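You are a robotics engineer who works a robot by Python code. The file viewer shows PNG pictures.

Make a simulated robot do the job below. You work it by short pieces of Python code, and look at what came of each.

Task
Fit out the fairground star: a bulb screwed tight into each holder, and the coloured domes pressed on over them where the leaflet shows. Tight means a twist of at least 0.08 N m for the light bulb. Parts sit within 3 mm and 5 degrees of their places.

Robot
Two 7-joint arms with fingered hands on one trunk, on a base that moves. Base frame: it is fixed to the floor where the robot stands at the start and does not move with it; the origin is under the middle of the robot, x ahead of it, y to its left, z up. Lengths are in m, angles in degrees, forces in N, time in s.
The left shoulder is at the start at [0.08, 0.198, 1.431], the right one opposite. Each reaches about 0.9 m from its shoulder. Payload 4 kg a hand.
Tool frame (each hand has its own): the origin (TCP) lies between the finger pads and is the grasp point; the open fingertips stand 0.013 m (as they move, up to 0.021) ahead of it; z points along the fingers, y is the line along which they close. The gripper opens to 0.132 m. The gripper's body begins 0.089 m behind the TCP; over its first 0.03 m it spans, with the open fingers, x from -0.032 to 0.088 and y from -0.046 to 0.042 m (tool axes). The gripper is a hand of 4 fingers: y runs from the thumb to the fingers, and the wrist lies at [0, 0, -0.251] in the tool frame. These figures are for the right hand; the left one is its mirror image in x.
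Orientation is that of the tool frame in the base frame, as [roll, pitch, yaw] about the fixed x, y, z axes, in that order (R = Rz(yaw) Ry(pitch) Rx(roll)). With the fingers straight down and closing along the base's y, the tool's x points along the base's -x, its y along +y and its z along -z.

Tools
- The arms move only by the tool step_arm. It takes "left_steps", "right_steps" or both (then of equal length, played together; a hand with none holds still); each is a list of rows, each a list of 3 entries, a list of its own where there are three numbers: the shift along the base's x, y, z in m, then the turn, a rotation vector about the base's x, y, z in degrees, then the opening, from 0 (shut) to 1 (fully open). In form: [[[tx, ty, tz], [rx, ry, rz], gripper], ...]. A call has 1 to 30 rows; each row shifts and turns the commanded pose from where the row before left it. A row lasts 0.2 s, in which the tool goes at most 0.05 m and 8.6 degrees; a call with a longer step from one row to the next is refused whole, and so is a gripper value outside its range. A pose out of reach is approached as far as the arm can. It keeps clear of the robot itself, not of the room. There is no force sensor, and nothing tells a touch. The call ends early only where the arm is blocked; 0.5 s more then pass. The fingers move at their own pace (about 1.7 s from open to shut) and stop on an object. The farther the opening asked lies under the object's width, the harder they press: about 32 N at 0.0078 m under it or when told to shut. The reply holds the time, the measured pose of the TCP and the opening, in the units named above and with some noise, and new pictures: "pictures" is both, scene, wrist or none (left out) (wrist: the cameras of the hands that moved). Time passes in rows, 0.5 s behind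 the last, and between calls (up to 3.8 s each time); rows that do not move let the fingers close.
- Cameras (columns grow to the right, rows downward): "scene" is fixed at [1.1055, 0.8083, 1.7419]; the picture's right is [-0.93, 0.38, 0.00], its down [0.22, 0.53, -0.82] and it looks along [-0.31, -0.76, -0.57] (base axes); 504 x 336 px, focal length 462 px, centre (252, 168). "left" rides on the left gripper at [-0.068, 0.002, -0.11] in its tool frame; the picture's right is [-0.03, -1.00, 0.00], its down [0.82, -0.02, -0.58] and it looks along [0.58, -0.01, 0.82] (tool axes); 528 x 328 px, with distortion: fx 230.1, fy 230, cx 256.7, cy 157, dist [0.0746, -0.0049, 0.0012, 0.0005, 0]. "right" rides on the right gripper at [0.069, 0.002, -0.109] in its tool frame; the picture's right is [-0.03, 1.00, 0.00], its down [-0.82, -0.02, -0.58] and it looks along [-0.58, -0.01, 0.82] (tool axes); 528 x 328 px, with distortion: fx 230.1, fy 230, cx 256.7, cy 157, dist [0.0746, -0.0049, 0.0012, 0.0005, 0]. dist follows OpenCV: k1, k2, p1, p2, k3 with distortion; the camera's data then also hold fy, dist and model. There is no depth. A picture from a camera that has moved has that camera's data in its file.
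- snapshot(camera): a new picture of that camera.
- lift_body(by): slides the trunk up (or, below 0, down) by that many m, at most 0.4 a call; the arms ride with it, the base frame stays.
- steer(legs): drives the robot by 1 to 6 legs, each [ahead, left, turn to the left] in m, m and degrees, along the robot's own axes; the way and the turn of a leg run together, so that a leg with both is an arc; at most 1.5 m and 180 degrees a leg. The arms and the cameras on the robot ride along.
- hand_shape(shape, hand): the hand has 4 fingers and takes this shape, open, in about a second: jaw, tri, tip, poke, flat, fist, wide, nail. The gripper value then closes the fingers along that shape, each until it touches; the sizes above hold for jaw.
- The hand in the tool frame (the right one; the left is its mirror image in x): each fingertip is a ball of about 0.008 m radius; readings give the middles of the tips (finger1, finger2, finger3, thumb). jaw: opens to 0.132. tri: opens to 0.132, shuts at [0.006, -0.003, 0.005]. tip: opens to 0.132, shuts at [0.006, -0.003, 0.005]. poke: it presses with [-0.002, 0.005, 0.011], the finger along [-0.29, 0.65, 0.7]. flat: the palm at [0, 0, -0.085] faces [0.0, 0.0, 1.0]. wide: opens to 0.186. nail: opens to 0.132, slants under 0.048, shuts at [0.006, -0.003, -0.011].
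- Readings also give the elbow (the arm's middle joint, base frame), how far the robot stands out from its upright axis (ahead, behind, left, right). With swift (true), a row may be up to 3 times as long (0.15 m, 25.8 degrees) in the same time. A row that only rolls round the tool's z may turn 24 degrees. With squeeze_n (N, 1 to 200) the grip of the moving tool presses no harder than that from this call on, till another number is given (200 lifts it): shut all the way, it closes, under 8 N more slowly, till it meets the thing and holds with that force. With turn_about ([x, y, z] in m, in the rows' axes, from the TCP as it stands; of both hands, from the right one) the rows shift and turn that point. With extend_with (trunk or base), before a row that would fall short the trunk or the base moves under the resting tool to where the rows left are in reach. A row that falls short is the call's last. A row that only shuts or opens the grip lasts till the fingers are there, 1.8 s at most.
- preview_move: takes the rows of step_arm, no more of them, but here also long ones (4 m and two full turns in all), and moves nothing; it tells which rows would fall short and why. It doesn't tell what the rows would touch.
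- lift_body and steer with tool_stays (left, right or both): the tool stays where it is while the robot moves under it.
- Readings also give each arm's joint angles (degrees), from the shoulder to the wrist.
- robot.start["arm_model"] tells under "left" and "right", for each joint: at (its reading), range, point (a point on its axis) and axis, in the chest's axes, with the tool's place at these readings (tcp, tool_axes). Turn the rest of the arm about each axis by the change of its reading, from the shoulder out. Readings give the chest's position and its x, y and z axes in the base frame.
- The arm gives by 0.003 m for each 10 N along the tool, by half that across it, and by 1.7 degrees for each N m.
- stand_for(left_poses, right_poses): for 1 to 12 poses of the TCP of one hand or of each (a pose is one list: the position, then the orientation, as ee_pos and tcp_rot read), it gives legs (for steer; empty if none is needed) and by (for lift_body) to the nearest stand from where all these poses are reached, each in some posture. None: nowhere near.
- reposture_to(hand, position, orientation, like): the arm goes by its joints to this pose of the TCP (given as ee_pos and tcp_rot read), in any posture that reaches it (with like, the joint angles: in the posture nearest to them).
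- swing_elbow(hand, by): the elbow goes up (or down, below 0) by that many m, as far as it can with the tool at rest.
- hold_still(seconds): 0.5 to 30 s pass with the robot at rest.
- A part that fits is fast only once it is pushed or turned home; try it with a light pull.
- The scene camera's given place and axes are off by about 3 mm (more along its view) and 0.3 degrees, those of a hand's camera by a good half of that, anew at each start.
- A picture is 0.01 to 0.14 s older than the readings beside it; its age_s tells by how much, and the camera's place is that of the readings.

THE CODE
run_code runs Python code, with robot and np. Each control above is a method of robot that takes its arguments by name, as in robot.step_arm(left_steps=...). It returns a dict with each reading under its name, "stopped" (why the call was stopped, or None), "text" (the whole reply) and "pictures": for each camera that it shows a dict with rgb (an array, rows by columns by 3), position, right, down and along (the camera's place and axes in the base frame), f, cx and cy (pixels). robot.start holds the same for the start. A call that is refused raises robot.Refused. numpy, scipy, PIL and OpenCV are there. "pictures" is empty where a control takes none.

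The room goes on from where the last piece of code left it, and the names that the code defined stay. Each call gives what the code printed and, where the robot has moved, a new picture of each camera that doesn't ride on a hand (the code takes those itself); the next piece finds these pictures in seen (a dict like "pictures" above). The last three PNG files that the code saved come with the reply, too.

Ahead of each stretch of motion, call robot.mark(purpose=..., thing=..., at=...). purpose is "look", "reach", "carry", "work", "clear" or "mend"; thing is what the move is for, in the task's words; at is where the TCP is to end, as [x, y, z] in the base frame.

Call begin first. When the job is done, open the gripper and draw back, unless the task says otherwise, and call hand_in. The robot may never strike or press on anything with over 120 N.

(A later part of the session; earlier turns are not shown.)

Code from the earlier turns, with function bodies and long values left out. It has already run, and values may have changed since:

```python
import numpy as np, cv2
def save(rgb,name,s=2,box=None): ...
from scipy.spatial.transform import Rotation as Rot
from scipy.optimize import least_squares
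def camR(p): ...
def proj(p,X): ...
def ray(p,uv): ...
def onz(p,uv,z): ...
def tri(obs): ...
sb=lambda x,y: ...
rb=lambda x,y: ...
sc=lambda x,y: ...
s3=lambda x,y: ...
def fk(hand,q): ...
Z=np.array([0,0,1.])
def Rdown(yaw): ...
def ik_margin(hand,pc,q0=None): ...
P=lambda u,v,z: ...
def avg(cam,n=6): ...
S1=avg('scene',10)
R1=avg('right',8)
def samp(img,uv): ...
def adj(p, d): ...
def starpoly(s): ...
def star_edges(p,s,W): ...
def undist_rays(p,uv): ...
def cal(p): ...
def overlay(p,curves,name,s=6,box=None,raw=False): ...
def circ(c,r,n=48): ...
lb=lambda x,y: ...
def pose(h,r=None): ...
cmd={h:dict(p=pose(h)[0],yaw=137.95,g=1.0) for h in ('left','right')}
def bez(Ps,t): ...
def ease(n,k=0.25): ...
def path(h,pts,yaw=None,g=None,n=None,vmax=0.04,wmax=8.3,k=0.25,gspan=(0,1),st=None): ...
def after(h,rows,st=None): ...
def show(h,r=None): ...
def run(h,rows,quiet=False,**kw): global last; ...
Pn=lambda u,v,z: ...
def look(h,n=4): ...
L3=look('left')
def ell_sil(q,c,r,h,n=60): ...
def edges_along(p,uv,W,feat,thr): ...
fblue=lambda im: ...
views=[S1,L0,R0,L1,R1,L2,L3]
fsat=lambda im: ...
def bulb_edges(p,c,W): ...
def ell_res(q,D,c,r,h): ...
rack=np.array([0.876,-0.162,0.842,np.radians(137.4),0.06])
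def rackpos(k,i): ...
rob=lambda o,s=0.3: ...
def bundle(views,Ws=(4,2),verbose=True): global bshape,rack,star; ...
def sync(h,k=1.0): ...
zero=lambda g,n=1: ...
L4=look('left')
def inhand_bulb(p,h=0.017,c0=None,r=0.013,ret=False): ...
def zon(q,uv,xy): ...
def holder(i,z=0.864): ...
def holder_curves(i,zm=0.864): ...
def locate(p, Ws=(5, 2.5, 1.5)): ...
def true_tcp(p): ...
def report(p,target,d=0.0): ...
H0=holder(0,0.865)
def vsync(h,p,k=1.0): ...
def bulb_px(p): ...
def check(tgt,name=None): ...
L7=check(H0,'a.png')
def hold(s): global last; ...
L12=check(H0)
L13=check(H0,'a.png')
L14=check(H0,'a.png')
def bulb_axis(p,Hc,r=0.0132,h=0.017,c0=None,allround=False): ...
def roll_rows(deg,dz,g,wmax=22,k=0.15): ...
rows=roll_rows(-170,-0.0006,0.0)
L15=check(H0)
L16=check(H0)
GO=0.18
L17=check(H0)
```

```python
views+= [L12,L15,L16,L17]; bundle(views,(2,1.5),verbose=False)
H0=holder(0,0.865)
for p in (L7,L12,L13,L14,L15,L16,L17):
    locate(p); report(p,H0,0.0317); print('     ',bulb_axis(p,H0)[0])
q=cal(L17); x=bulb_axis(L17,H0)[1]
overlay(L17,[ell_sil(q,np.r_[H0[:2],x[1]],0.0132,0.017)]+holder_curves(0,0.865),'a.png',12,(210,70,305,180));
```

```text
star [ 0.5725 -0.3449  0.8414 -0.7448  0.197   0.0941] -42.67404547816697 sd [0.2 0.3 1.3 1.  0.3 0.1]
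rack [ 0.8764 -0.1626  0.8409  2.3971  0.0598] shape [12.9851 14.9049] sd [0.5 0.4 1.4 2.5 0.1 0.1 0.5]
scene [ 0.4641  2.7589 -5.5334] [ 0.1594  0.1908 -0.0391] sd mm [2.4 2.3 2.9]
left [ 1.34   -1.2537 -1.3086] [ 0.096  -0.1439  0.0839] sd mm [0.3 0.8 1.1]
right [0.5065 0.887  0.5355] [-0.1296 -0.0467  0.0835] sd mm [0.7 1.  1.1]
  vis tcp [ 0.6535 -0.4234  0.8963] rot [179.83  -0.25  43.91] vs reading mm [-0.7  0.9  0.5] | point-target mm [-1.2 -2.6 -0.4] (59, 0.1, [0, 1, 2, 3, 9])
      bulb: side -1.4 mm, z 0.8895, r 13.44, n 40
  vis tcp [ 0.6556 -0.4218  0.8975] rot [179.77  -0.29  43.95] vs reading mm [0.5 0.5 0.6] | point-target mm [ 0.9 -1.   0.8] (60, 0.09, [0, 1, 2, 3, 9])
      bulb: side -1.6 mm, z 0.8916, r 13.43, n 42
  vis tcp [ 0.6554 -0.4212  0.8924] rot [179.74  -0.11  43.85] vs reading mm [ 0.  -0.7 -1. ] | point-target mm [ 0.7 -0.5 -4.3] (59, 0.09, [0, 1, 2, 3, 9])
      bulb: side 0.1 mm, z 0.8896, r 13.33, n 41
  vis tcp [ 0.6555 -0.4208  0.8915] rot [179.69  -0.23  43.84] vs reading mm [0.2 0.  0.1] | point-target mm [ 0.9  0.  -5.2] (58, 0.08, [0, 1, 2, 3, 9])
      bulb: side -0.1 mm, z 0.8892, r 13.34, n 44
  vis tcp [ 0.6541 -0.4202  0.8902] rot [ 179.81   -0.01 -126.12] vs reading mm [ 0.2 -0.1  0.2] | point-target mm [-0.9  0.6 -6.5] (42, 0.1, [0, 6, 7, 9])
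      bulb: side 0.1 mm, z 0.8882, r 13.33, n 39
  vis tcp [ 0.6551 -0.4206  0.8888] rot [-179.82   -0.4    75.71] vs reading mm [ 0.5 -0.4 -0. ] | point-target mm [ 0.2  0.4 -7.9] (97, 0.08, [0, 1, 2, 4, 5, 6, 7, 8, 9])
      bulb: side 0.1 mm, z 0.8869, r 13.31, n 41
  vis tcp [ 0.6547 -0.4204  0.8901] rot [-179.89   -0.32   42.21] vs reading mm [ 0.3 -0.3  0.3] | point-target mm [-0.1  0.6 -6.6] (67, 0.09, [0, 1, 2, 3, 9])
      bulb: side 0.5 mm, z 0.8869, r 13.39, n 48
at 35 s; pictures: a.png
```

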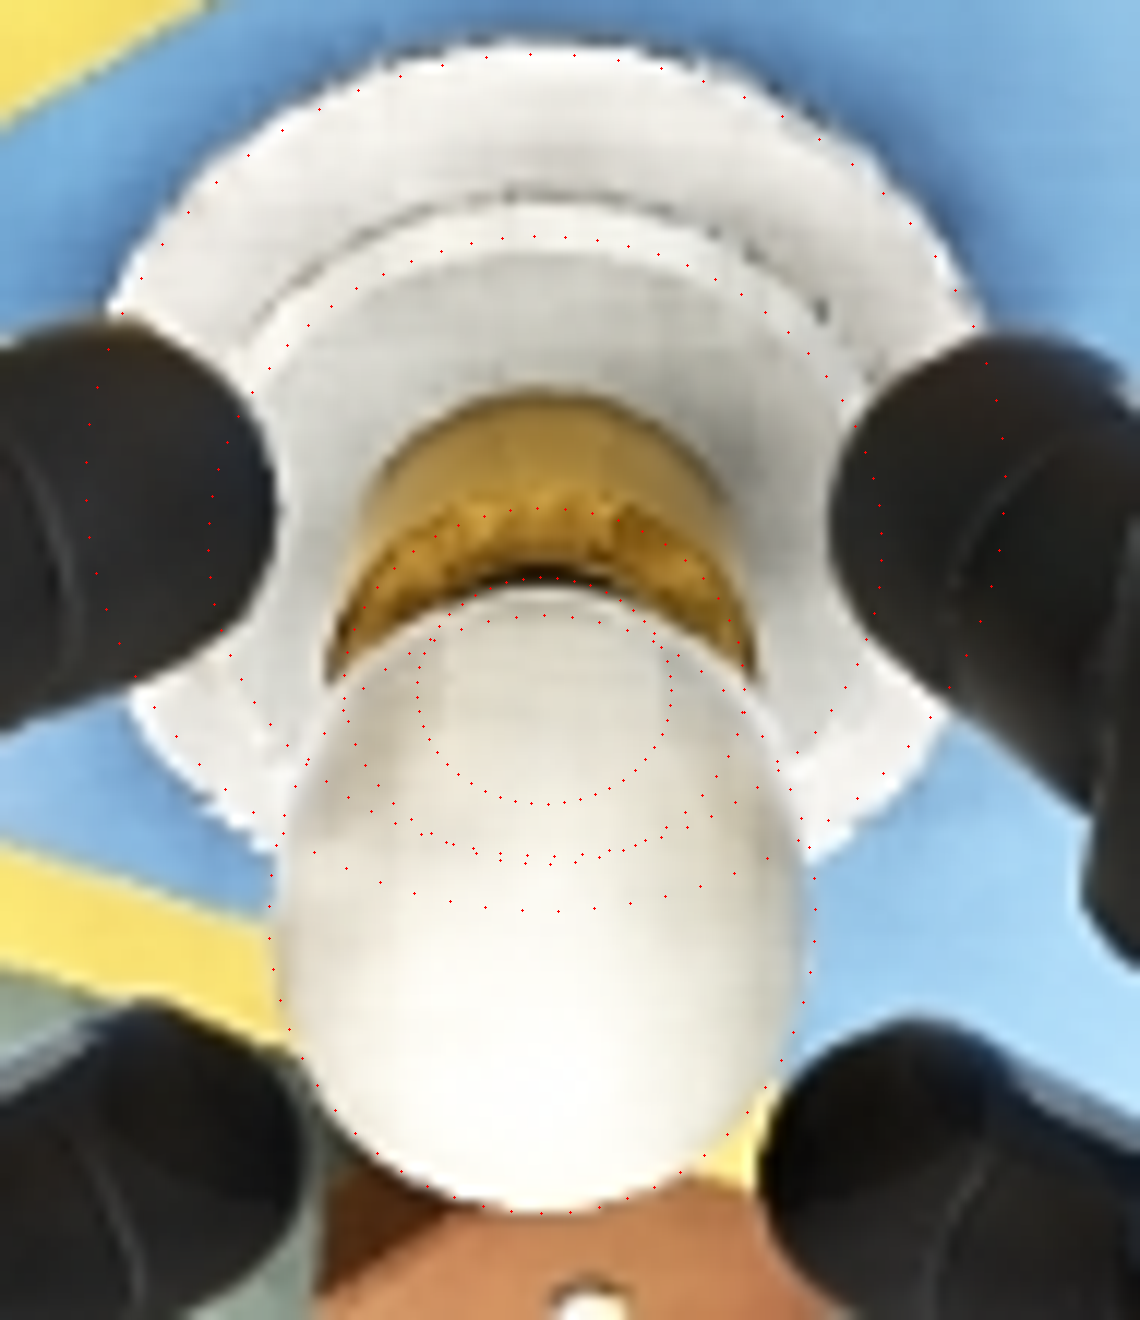

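```python
def bulb_full(p,Hc,z0,h0=0.019):
    q=cal(p); o=q['position']; fw=np.r_[(Hc-o)[:2],0]; fw/=np.linalg.norm(fw); lat=np.cross(Z,fw)
    x=np.array([0,z0,0.0131,h0]); C=lambda x:np.r_[(Hc+lat*x[0])[:2],x[1]]
    for W in (3,2,1.5):
        uv=proj(q,ell_sil(q,C(x),x[2],x[3],160)); e=edges_along(p,uv,W,fblue,40); D=undist_rays(p,e)
        x=least_squares(lambda x:rob(ell_res(q,D,C(x),x[2],x[3]),0.2),x,x_scale=1e-3).x
    return x,np.median(abs(ell_res(q,D,C(x),x[2],x[3]))),len(e)
print(bulb_full(L17,H0,0.8845))
run('left',zero(0.0)+roll_rows(-165,-0.0011,0.0),squeeze_n=15)
L18=check(H0); print(bulb_axis(L18,H0)[0])
```

```text
(array([0.0001, 0.8858, 0.0142, 0.0171]), np.float64(0.1811050603383364), 97)
t 37.9 stopped None | pos [ 0.654  -0.4215  0.8889] err mm [-1.4 -1.2  1.9] rot [179.9, 0.0, -122.7] yaw cmd -123.0 w 0.0
  q [-27.7, 22.2, 12.0, 60.6, 141.1, 116.5, -2.1] chest [0.2914, -0.0509, 1.4266] 
  tips [[-0.0185, 0.0062, 0.005], [0.019, 0.0052, 0.004], [0.0181, -0.005, 0.0032], [-0.0187, -0.0042, 0.0035]]
  vis tcp [ 0.6537 -0.4212  0.8893] rot [ 179.93   -0.01 -122.83] vs reading mm [-0.3  0.3  0.4] | point-target mm [-1.2 -0.3 -7.4] (41, 0.09, [0, 6, 7, 9])
  vis-cmd mm [-1.75 -0.9   2.25] yaw-cmd 0.17 bulb edge px 167.76
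bulb: side 0.2 mm, z 0.8858, r 13.38, n 37
at 38 s; pictures: scene
```

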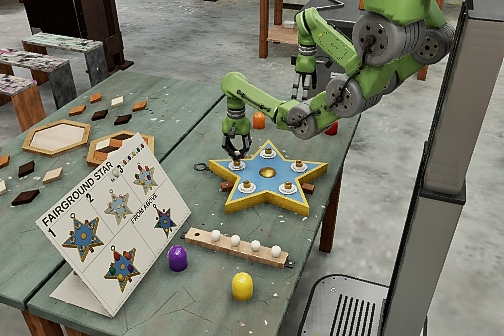

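```python
run('left',roll_rows(-162,-0.0011,0.0))
L19=check(H0); print(bulb_axis(L19,H0)[0]); save(L19['rgb'],'a.png',6,(150,60,360,220))
```

```text
t 40.1 stopped None | pos [ 0.6542 -0.4207  0.8882] err mm [-1.2 -0.4  2.3] rot [179.8, -0.3, 75.0] yaw cmd 75.0 w 0.0
  q [-27.9, 17.8, 23.5, 52.4, 141.5, 115.0, -163.3] chest [0.2913, -0.0499, 1.4191] 
  tips [[-0.0185, 0.0062, 0.005], [0.019, 0.0052, 0.004], [0.0181, -0.005, 0.0032], [-0.0187, -0.0042, 0.0035]]
  vis tcp [ 0.6547 -0.4212  0.8884] rot [179.75  -0.18  74.99] vs reading mm [ 0.5 -0.5  0.2] | point-target mm [ 0.  -0.3 -8.3] (97, 0.1, [0, 1, 2, 4, 5, 6, 7, 8, 9])
  vis-cmd mm [-0.69 -0.91  2.46] yaw-cmd -0.01 bulb edge px 168.0
bulb: side 0.1 mm, z 0.8846, r 13.28, n 36
at 40 s; pictures: scene, a.png
```

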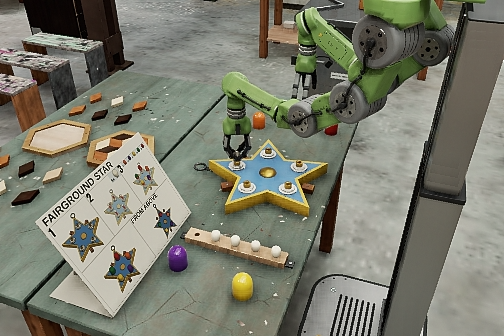

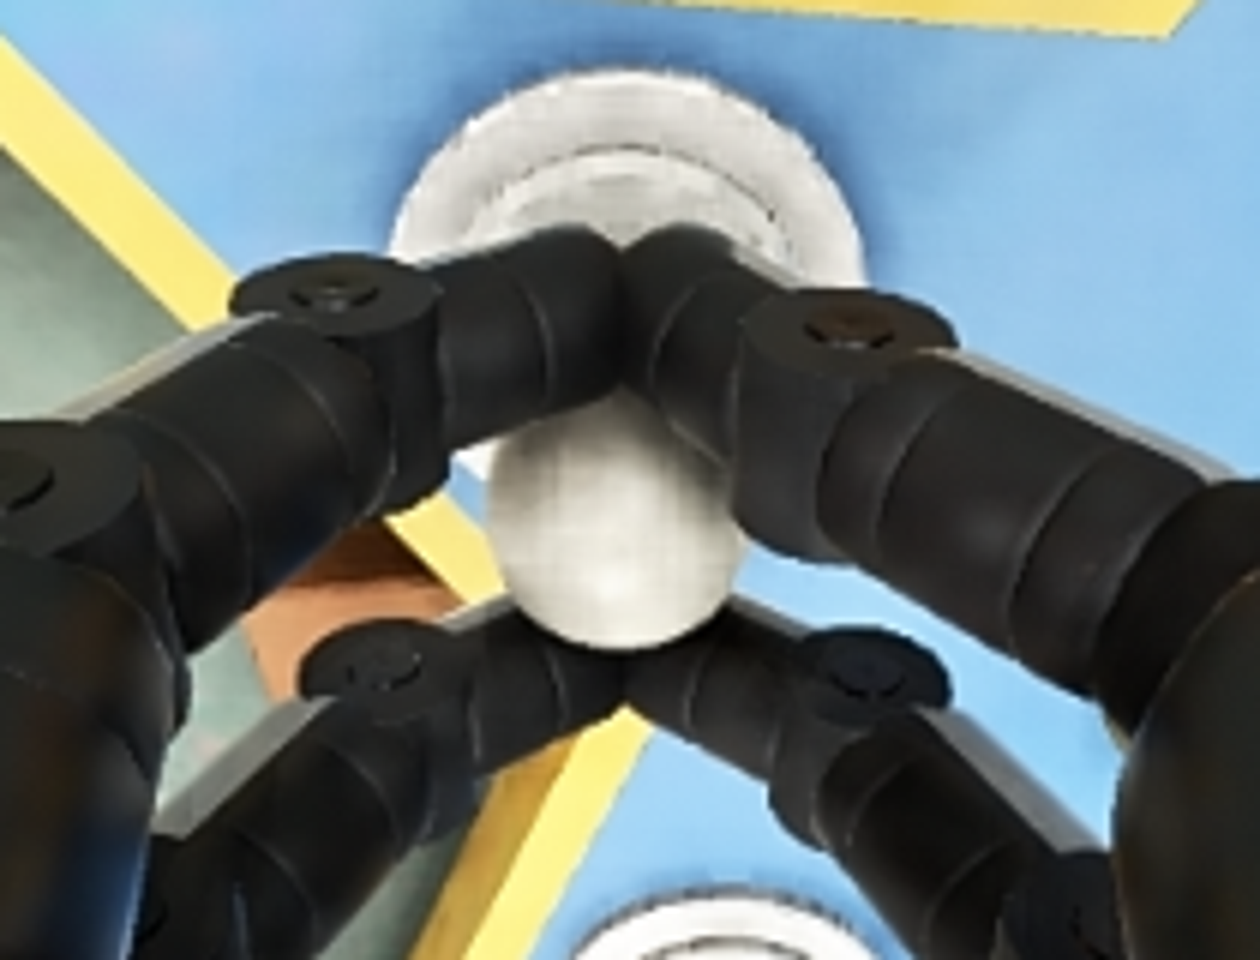

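```python
run('left',zero(GO)+roll_rows(327,0.0,GO,wmax=23.5,k=0.1))
L20=check(H0); print(bulb_axis(L20,H0)[0]); save(L20['rgb'],'a.png',6,(150,60,360,220))
run('left',zero(0.0)+roll_rows(-165,-0.0011,0.0),squeeze_n=15)
L21=check(H0); print(bulb_axis(L21,H0)[0]); save(L21['rgb'],'b.png',6,(150,60,360,220))
```

```text
t 44.5 stopped None | pos [ 0.6537 -0.4211  0.8881] err mm [-1.7 -0.8  2.2] rot [179.8, -0.4, 42.1] yaw cmd 42.0 w 0.0231
  q [-27.9, 25.7, 4.1, 67.1, 139.2, 119.3, 161.5] chest [0.2911, -0.0503, 1.4193] 
  tips [[-0.0173, 0.0194, 0.0049], [0.0182, 0.0196, 0.0042], [0.0177, -0.0192, 0.0049], [-0.0181, -0.0203, 0.0063]]
  vis tcp [ 0.6533 -0.4216  0.888 ] rot [179.76  -0.35  42.08] vs reading mm [-0.4 -0.5 -0.1] | point-target mm [-1.3 -0.8 -8.7] (67, 0.09, [0, 1, 2, 3, 9])
  vis-cmd mm [-2.11 -1.34  2.12] yaw-cmd 0.08 bulb edge px 169.62
bulb: side -0.3 mm, z 0.8845, r 13.14, n 42
t 47.7 stopped None | pos [ 0.6542 -0.4196  0.8864] err mm [-1.2  0.7  1.6] rot [180.0, 0.0, -123.2] yaw cmd -123.0 w 0.0
  q [-27.8, 21.3, 14.9, 58.8, 140.8, 116.8, -2.7] chest [0.2914, -0.05, 1.4183] 
  tips [[-0.0187, 0.007, 0.0047], [0.0183, 0.0037, 0.0042], [0.018, -0.0064, 0.0055], [-0.019, -0.0032, 0.0047]]
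  vis tcp [ 0.6543 -0.4188  0.8862] rot [-179.99    0.06 -123.28] vs reading mm [ 0.1  0.8 -0.2] | point-target mm [ -0.5   2.  -10.5] (40, 0.07, [0, 6, 7, 9])
  vis-cmd mm [-1.1   1.47  1.45] yaw-cmd -0.28 bulb edge px 167.33
bulb: side -0.0 mm, z 0.8841, r 13.20, n 39
at 48 s; pictures: scene, a.png, b.png
```

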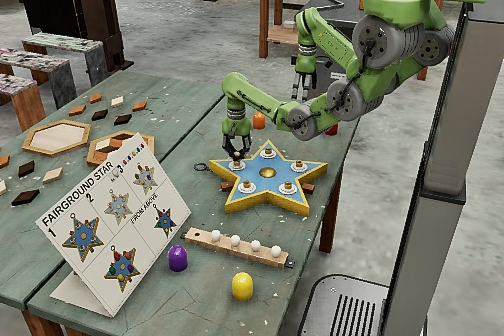

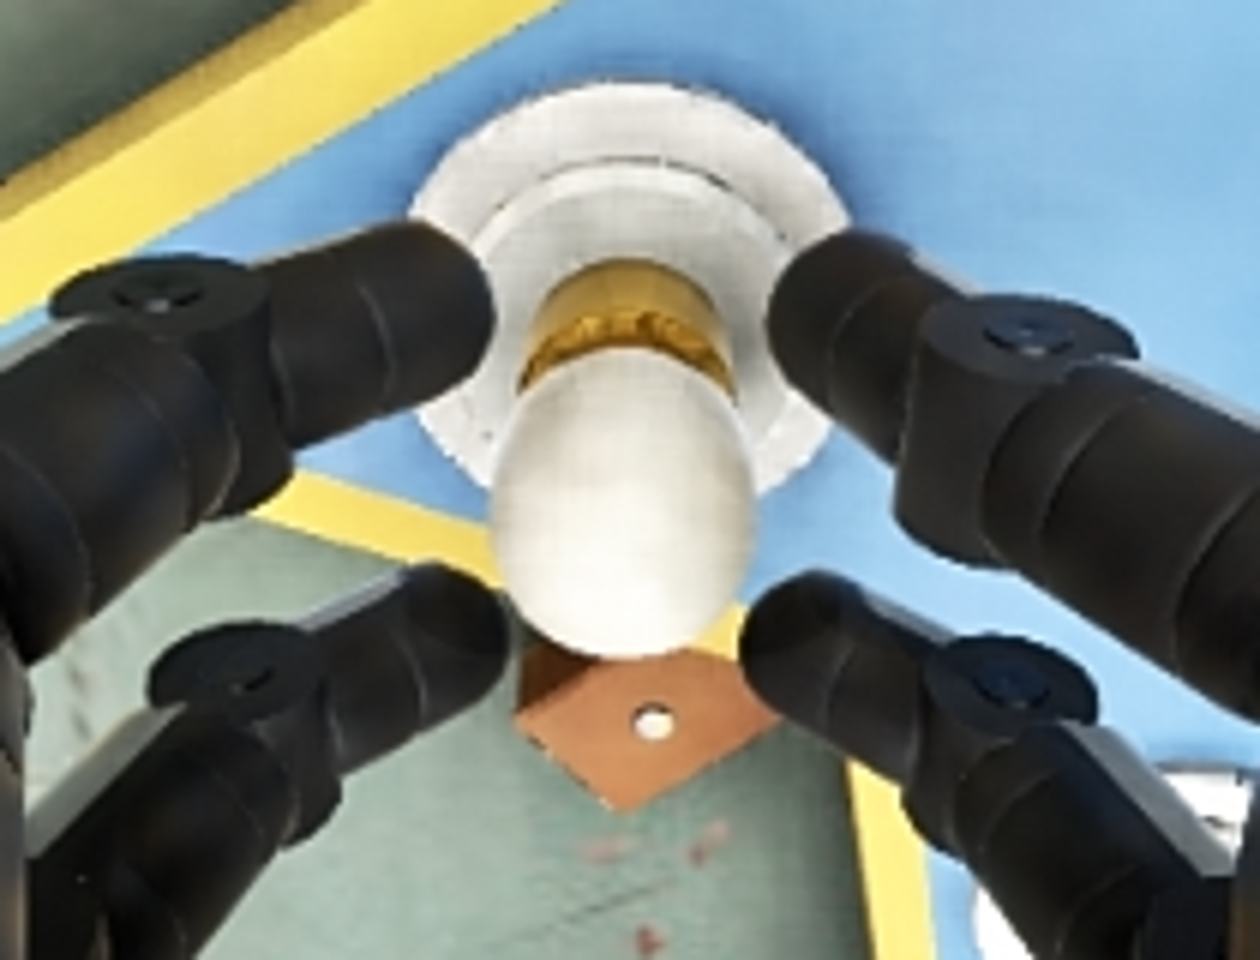

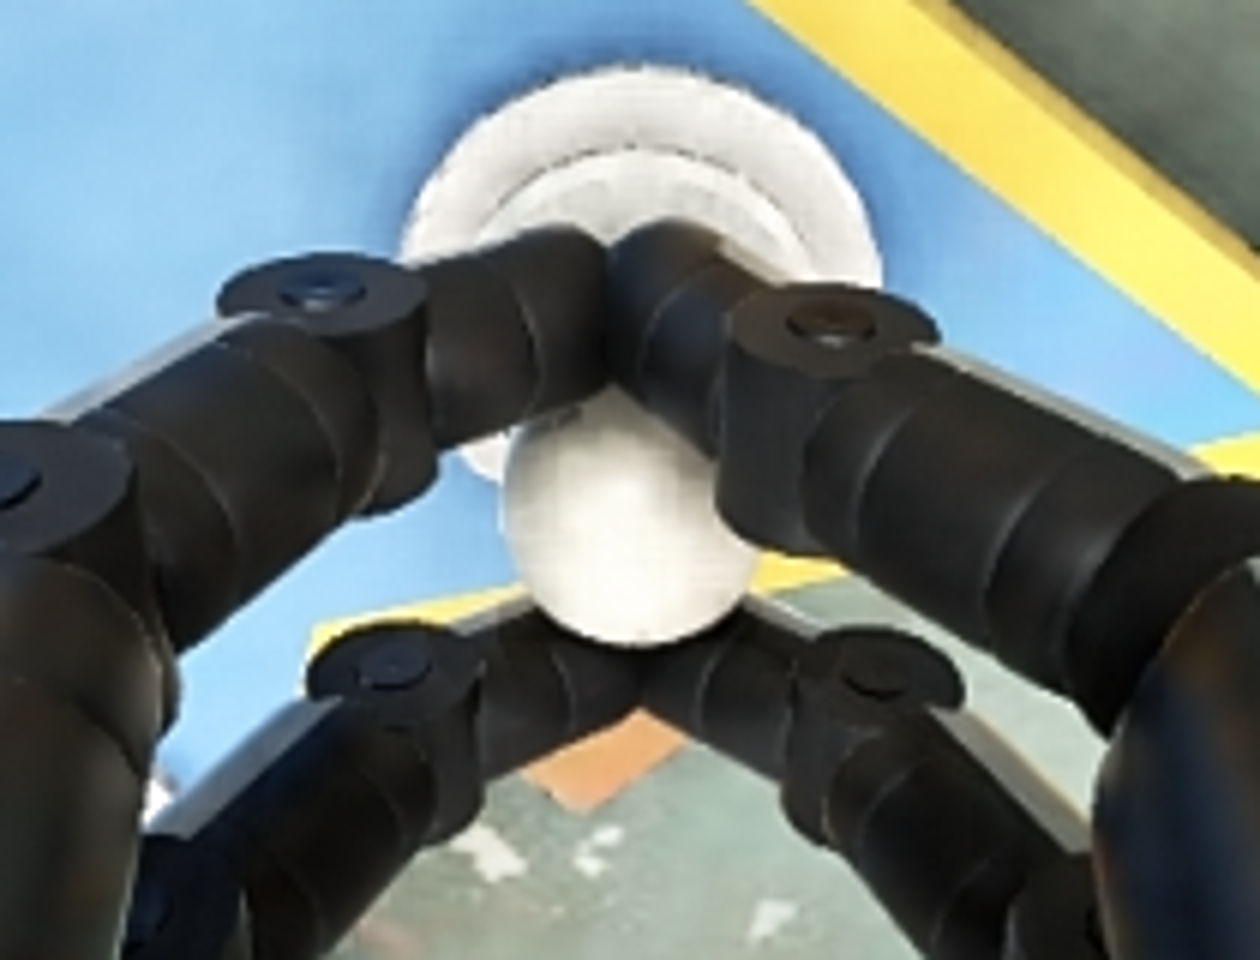

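```python
robot.mark(purpose='clear',thing='first bulb',at=[float(H0[0]),float(H0[1]),0.93])
L21b=check(H0)
run('left',zero(GO))
L22=check(H0); print(bulb_axis(L22,H0)[0]); save(L22['rgb'],'a.png',6,(150,60,360,220))
def campose(p):
    q=cal(p); return q['position'],camR(q)
def dyaw(a,b): return Rot.from_matrix(campose(b)[1].T@campose(a)[1]).as_rotvec(degrees=True)
print(dyaw(L21,L21b),dyaw(L21b,L22))
```

```text
vis tcp [ 0.6543 -0.4188  0.8862] rot [-179.99    0.06 -123.28] vs reading mm [ 0.1  0.8 -0.2] | point-target mm [ -0.5   2.  -10.5] (40, 0.06, [0, 6, 7, 9])
  vis-cmd mm [-1.1   1.44  1.4 ] yaw-cmd -0.28 bulb edge px 167.33
t 48.8 stopped None | pos [ 0.6541 -0.4218  0.8881] err mm [-1.3 -1.5  3.3] rot [179.9, 0.2, -123.0] yaw cmd -123.0 w 0.0243
  q [-27.8, 21.2, 15.0, 59.0, 140.7, 117.0, -2.5] chest [0.2912, -0.0516, 1.4199] 
  tips [[-0.018, 0.0197, 0.0049], [0.0185, 0.0193, 0.005], [0.0175, -0.0189, 0.0052], [-0.0179, -0.0206, 0.0044]]
  vis tcp [ 0.6546 -0.4198  0.8879] rot [ 179.85    0.34 -123.09] vs reading mm [ 0.5  2.  -0.2] | point-target mm [-0.3  1.3 -8.8] (50, 0.09, [0, 6, 8, 9])
  vis-cmd mm [-0.84  0.51  3.08] yaw-cmd -0.09 bulb edge px 165.24
bulb: side 0.0 mm, z 0.8838, r 13.11, n 36
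[ 0.0004 -0.0015  0.0016] [0.0289 0.0907 0.1947]
at 49 s; pictures: scene, a.png
```

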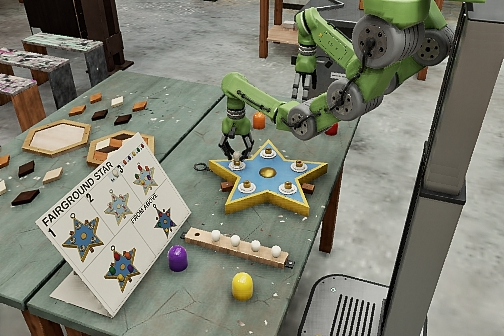

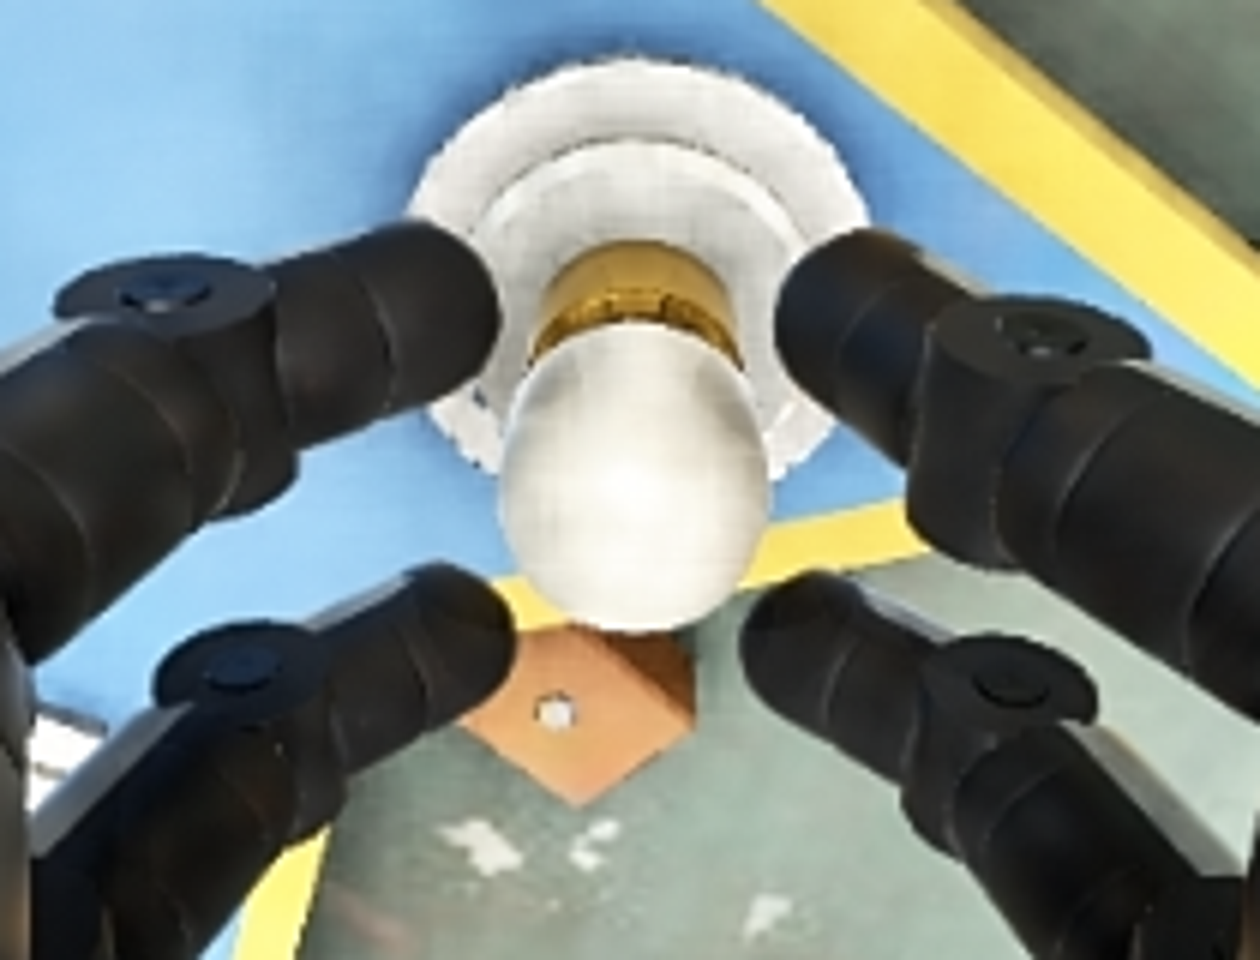

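```python
cmd['left']['p']=cmd['left']['p']+np.array([-1.1,-0.4,2.0])*1e-3
XP=0.0183
xdir=lambda yaw:np.array([np.cos(np.radians(yaw)),np.sin(np.radians(yaw)),0])
def arc_rows(st,Hc,deg,z1,g,off1=XP,wmax=8.3,k=0.2,n=None,off0=None):
    # turn about the holder's axis, the TCP off1 from it along tool x at the end
    if n is None:
        n=1
        while np.diff(ease(n,k)).max()*abs(deg)>wmax: n+=1
    e=ease(n,k); off0=off1 if off0 is None else off0
    base=lambda a:np.r_[Hc[:2],0]+xdir(st['yaw']+deg*a)*(off0+(off1-off0)*a)
    d0=st['p']-base(0); d1=np.array([0,0,z1]); X=[base(a)+d0+(d1-d0)*a for a in e]
    return [[[float(v) for v in X[i+1]-X[i]],[0.,0.,float(deg*(e[i+1]-e[i]))],float(g)] for i in range(n)]
robot.mark(purpose='work',thing='first bulb',at=[float(H0[0]),float(H0[1]),0.887])
GP=0.30
tgt=np.r_[H0[:2],0.887]+XP*xdir(cmd['left']['yaw'])
run('left',zero(GP)+path('left',[tgt],n=3,k=0.5,st=dict(cmd['left'],g=GP))+zero(0.0),squeeze_n=16)
L23=check(H0,'a.png')
```

```text
t 51.7 stopped None | pos [ 0.6455 -0.4369  0.8867] err mm [ 0.6 -0.7 -0.3] rot [179.9, 0.1, -122.8] yaw cmd -123.0 w 0.018
  q [-29.4, 24.3, 13.4, 56.2, 141.8, 115.0, 0.3] chest [0.2911, -0.0518, 1.4199] 
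  tips [[-0.0188, 0.0196, 0.0065], [0.018, 0.0128, 0.005], [0.0172, -0.0113, 0.0051], [-0.0175, -0.0202, 0.0062]]
  vis tcp [ 0.6455 -0.4363  0.8867] rot [ 179.91    0.14 -122.87] vs reading mm [-0.   0.6 -0. ] | point-target mm [ -9.4 -15.3 -10. ] (42, 0.07, [0, 6, 7, 8, 9])
  vis-cmd mm [ 0.56 -0.09 -0.35] yaw-cmd 0.13 bulb edge px 152.0
at 52 s; pictures: scene, a.png
```

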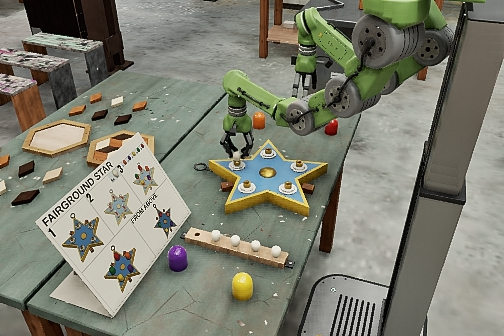

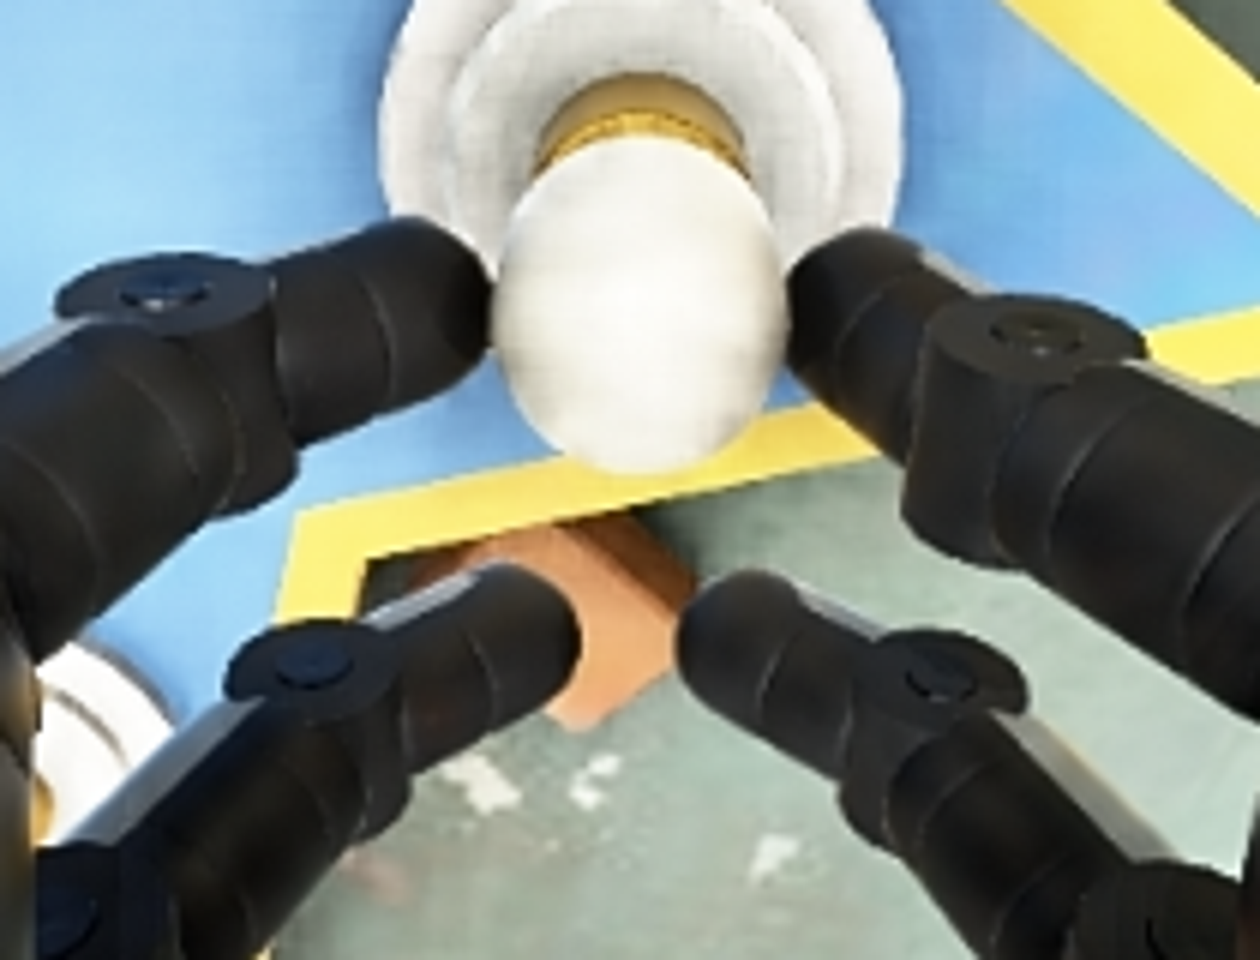

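```python
rows=arc_rows(cmd['left'],H0,-50,0.887,0.0)
run('left',rows)
L24=check(H0,'a.png')
def bulb_z(p,Hc,z0=0.884): return bulb_axis(p,Hc,c0=np.r_[Hc[:2],z0])[0]
print(bulb_z(L23,H0),bulb_z(L24,H0))
```

```text
STOPPED t: 53.3
left_ee_pos: [0.638, -0.4297, 0.8868]
left_tcp_rot: [179.7, -0.3, -150.7]
left_width: 0.0143
left_shape: tri
left_fingertips: [[-0.0182, 0.0176, 0.0052], [0.0178, 0.0048, 0.0039], [0.0183, -0.0051, 0.0034], [-0.0183, -0.0163, 0.0051]]
left_joint angles: [-29.7, 21.2, 16.6, 56.6, 141.7, 115.9, -27.6]
left_elbow: [0.544, -0.1377, 1.1503]
right_ee_pos: [0.3668, -0.5014, 1.0277]
right_tcp_rot: [179.9, -0.1, 138.0]
right_width: 0.1316
right_shape: jaw
right_fingertips: [[0.0179, 0.0735, 0.0055], [-0.018, 0.0735, 0.0047], [-0.0181, -0.0739, 0.0048], [0.0181, -0.0739, 0.004]]
right_joint angles: [17.4, -42.3, 73.3, 86.7, 106.8, 162.9, -0.6]
right_elbow: [0.2214, -0.2559, 1.17]
left joints allow a turn about the tool's z of: [150.0, -200.0]
trunk travel left (down, up): [-0.829, 0.011]
robot x, y, heading: [0.289, -0.0474, -42.1]
stands out: [0.581, 0.275, 0.289, 0.368]
chest position: [0.2913, -0.0519, 1.4199]
chest axes: [[0.7435, -0.6687, -0.002], [0.6687, 0.7435, 0.0009], [0.0009, -0.002, 1.0]]
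stopped in row 6 (right hand): the arm was blocked (arm near the robot's body); the commanded pose is now the measured one
t 53.3 stopped stopped in row 6 (right hand): the arm was blocked (arm near the robot's body); the commanded pose is now the measured one | pos [ 0.638  -0.4297  0.8868] err mm [ 1.3 -6.7 -0.2] rot [179.7, -0.3, -150.7] yaw cmd -173.0 w 0.0143
  q [-29.7, 21.2, 16.6, 56.6, 141.7, 115.9, -27.6] chest [0.2913, -0.0519, 1.4199] 
  tips [[-0.0182, 0.0176, 0.0052], [0.0178, 0.0048, 0.0039], [0.0183, -0.0051, 0.0034], [-0.0183, -0.0163, 0.0051]]
  vis tcp [ 0.6377 -0.4293  0.8862] rot [ 179.75   -0.22 -150.75] vs reading mm [-0.3  0.4 -0.6] | point-target mm [-17.4  -8.5 -10.5] (87, 0.08, [0, 5, 7, 8, 9])
  vis-cmd mm [ 0.93 -6.3  -0.77] yaw-cmd 22.25 bulb edge px 158.06
bulb: side 0.1 mm, z 0.8840, r 13.12, n 47 bulb: side -0.1 mm, z 0.8844, r 12.90, n 49
at 53 s; pictures: scene, a.png
```

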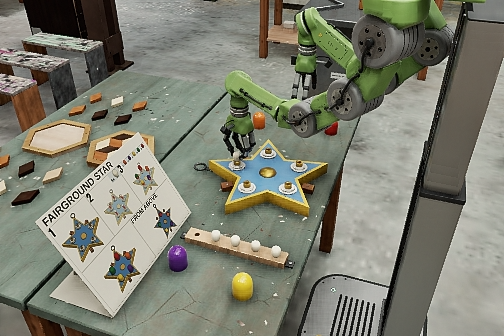

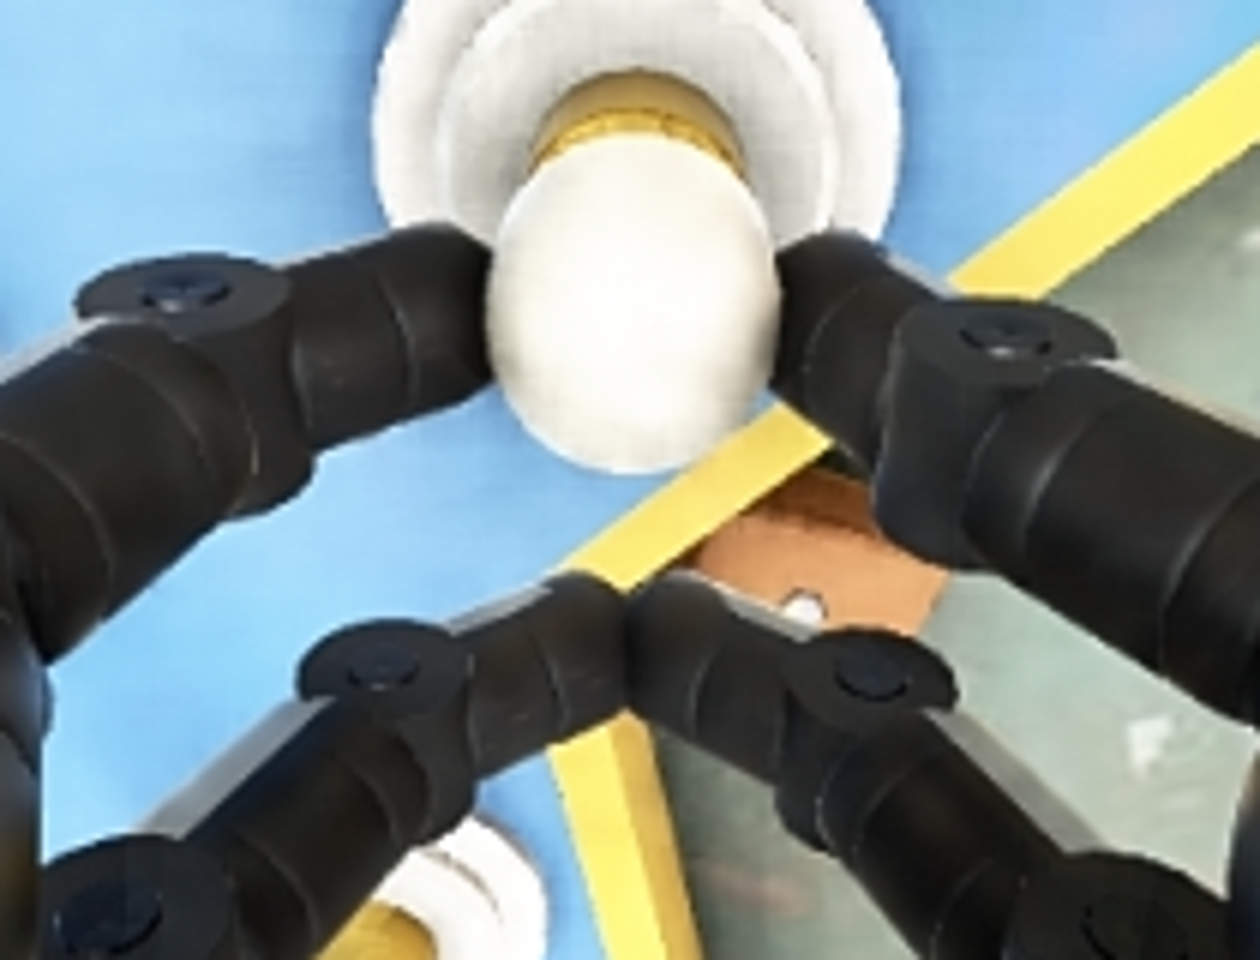

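```python
cmd['left']=dict(p=true_tcp(L24)[0],yaw=209.3,g=0.0)
cmd['right']=dict(p=pose('right')[0],yaw=138.0,g=1.0)
Dor,e=tri([(cal(S1),sb(713,243)),(cal(R1),(502/2.5,453/2.5))]); print(Dor,e)
rr=path('right',[[Dor[0],Dor[1],0.975]],g=0.62,vmax=0.035)
print(len(rr),robot.preview_move(right_steps=rr)['text'])
robot.mark(purpose='mend',thing='right arm clear of the body, over the orange dome',at=[float(Dor[0]),float(Dor[1]),0.975])
run('right',rr,squeeze_n=16); show('left')
```

```text
[ 0.4471 -0.7132  0.829 ] [0.001 0.001]
9 every row is in reach
right fingertips at the last pose, as now bent (base frame): [[0.482, -0.644, 0.971], [0.509, -0.668, 0.971], [0.41, -0.778, 0.971], [0.383, -0.754, 0.971]]
t 56.3 stopped None | pos [ 0.4465 -0.7108  0.9759] err mm [-0.6  2.4  0.9] rot [179.9, -0.1, 138.0] yaw cmd 138.0 w 0.081
  q [21.7, 17.2, 37.3, 48.1, 134.0, 128.5, 22.3] chest [0.2916, -0.0515, 1.4275] 
  tips [[0.0182, 0.0477, 0.0063], [-0.0185, 0.0493, 0.0061], [-0.0182, -0.0479, 0.0061], [0.0189, -0.0488, 0.0047]]
t 56.3 stopped None | pos [ 0.6381 -0.4297  0.8868] err mm [ 0.4 -0.4  0.6] rot [179.7, -0.3, -150.6] yaw cmd -150.7 w 0.0143
  q [-29.7, 21.0, 16.8, 55.4, 142.6, 113.9, -26.5] chest [0.2916, -0.0515, 1.4275] 
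  tips [[-0.0183, 0.0181, 0.003], [0.0178, 0.0048, 0.0039], [0.0183, -0.0051, 0.0034], [-0.0183, -0.0163, 0.0051]]
at 56 s; pictures: scene
```

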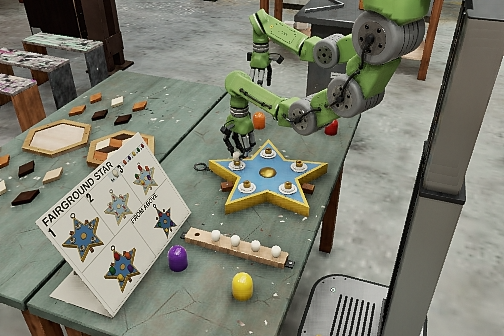

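```python
R2=look('right'); save(R2['rgb'],'b.png',2.5)
L25=check(H0)
robot.mark(purpose='work',thing='first bulb',at=[float(H0[0]),float(H0[1]),0.887])
run('left',arc_rows(cmd['left'],H0,-35,0.8866,0.0))
L26=check(H0,'a.png'); print(bulb_z(L25,H0),bulb_z(L26,H0))
```

```text
vis tcp [ 0.6377 -0.4294  0.8861] rot [ 179.72   -0.24 -150.65] vs reading mm [-0.4  0.3 -0.7] | point-target mm [-17.3  -8.5 -10.6] (87, 0.09, [0, 5, 7, 8, 9])
  vis-cmd mm [ 0.09 -0.07 -0.1 ] yaw-cmd 0.05 bulb edge px 158.02
t 57.9 stopped None | pos [ 0.6356 -0.4198  0.8869] err mm [-1.1 -0.8  0.3] rot [179.9, -0.2, 174.4] yaw cmd 174.3 w 0.0144
  q [-29.6, 17.0, 21.2, 55.5, 142.0, 114.9, -62.1] chest [0.2911, -0.0514, 1.4274] 
  tips [[-0.0186, 0.0182, 0.0053], [0.0178, 0.0048, 0.0039], [0.0183, -0.0051, 0.0034], [-0.0183, -0.0163, 0.0051]]
  vis tcp [ 0.6354 -0.419   0.8876] rot [179.85  -0.13 174.39] vs reading mm [-0.2  0.8  0.7] | point-target mm [-19.6   1.9  -9.1] (103, 0.07, [0, 1, 2, 3, 4, 5, 6, 7, 9])
  vis-cmd mm [-1.3  -0.03  1.05] yaw-cmd 0.09 bulb edge px 158.55
bulb: side 0.0 mm, z 0.8845, r 12.85, n 37 bulb: side -0.1 mm, z 0.8836, r 12.93, n 22
at 58 s; pictures: scene, b.png, a.png
```

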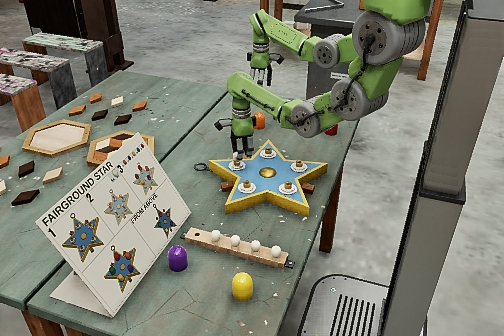

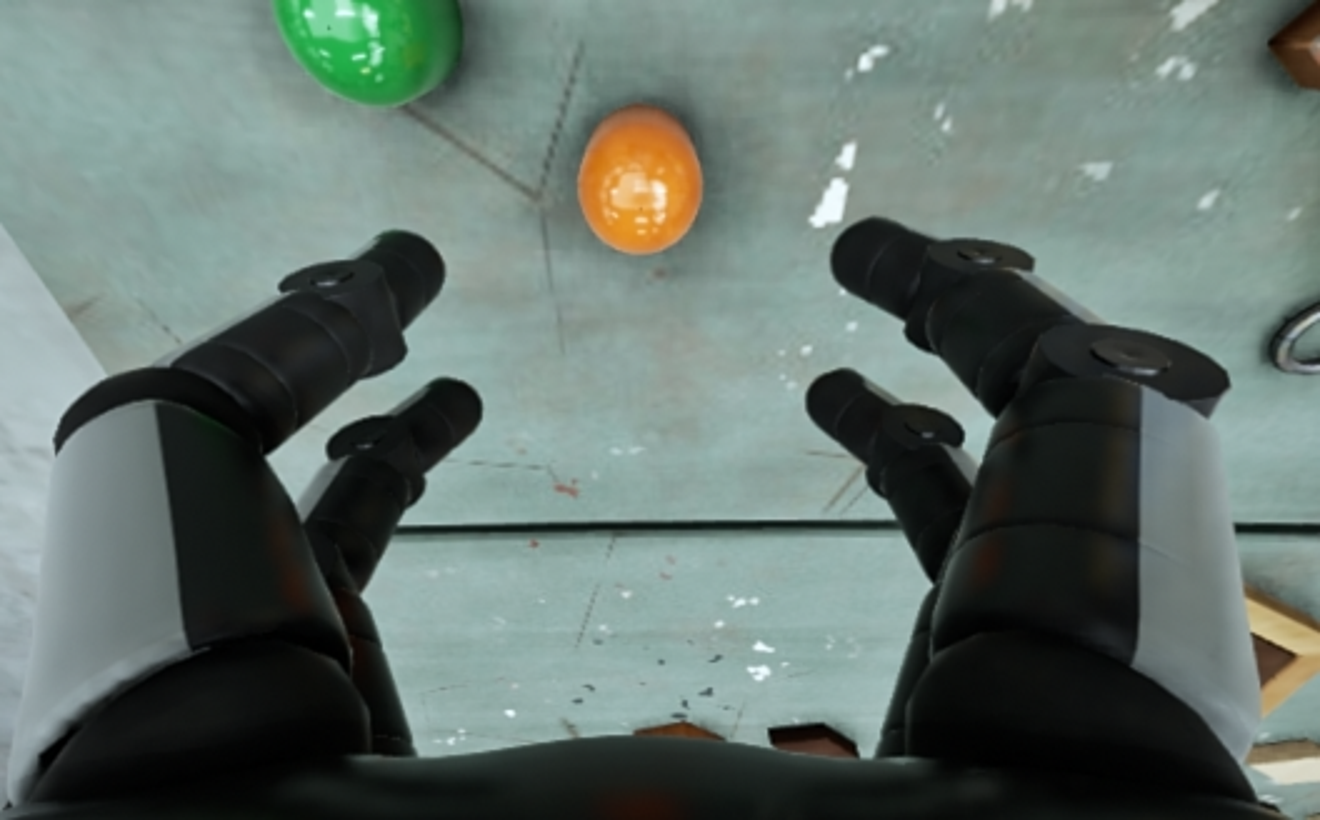

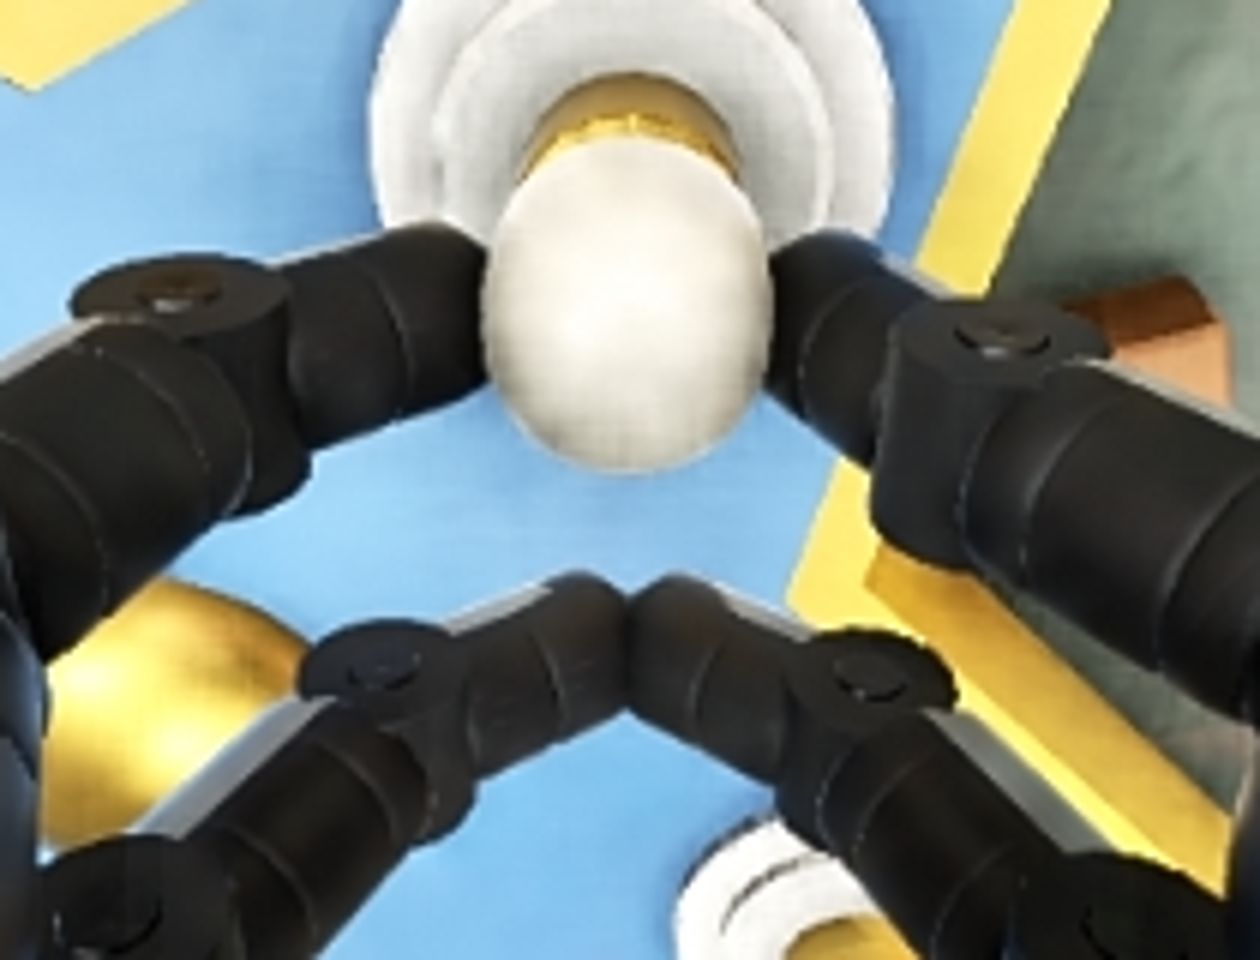

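```python
print('rack bulb model z',bulb_axis(L4,rackpos(rack,0))[0],bulb_axis(L3,rackpos(rack,0),c0=rackpos(rack,0))[0])
def to_bulb(i,yaw,zg=0.8435,swift=True,wmax=14):
    B=rackpos(rack,i); c=cmd['left']['p']
    robot.mark(purpose='clear',thing='bulb',at=[float(c[0]),float(c[1]),0.93])
    run('left',zero(GP),quiet=True)
    robot.mark(purpose='reach',thing='next bulb',at=[float(B[0]),float(B[1]),zg])
    r1=path('left',[c+[0,0,0.075],np.r_[B[:2],0.985],np.r_[B[:2],0.93],np.r_[B[:2],zg]],yaw=yaw,g=0.22,vmax=0.036,wmax=wmax,gspan=(0.3,0.6))
    print(len(r1),'rows'); X=c+np.cumsum([x[0] for x in r1],0)
    return r1,X
B=rackpos(rack,1); c=cmd['left']['p']
r1=path('left',[c+[0,0,0.075],np.r_[B[:2],0.985],np.r_[B[:2],0.93],np.r_[B[:2],0.8435]],yaw=317.5,g=0.22,vmax=0.036,wmax=14)
X=c+np.cumsum([x[0] for x in r1],0)
for x in X: print(x,'from holder %.3f to bulb %.3f'%(np.linalg.norm((x-c)[:2]),np.linalg.norm((x-B)[:2])))
```

```text
rack bulb model z bulb: side -0.9 mm, z 0.8395, r 13.29, n 55 bulb: side 0.0 mm, z 0.8399, r 12.96, n 68
[ 0.6369 -0.4187  0.8907] from holder 0.000 to bulb 0.355
[ 0.6398 -0.4143  0.9016] from holder 0.006 to bulb 0.350
[ 0.6482 -0.4015  0.915 ] from holder 0.021 to bulb 0.335
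[ 0.6624 -0.38    0.9275] from holder 0.047 to bulb 0.309
[ 0.6806 -0.3523  0.9378] from holder 0.080 to bulb 0.276
[ 0.6994 -0.3239  0.9449] from holder 0.114 to bulb 0.242
[ 0.7183 -0.2951  0.9495] from holder 0.148 to bulb 0.207
[ 0.7374 -0.2662  0.952 ] from holder 0.183 to bulb 0.173
[ 0.7565 -0.2372  0.9521] from holder 0.218 to bulb 0.138
[ 0.7756 -0.2082  0.9495] from holder 0.252 to bulb 0.103
[ 0.7944 -0.1797  0.9431] from holder 0.287 to bulb 0.069
[ 0.8121 -0.1528  0.9303] from holder 0.319 to bulb 0.037
[ 0.826  -0.1317  0.907 ] from holder 0.344 to bulb 0.012
[ 0.8313 -0.1237  0.8802] from holder 0.354 to bulb 0.002
[ 0.8323 -0.1222  0.8599] from holder 0.355 to bulb 0.000
[ 0.8324 -0.1221  0.8476] from holder 0.356 to bulb 0.000
[ 0.8324 -0.1221  0.8435] from holder 0.356 to bulb 0.000
at 58 s; pictures: none, as the robot has not moved
```

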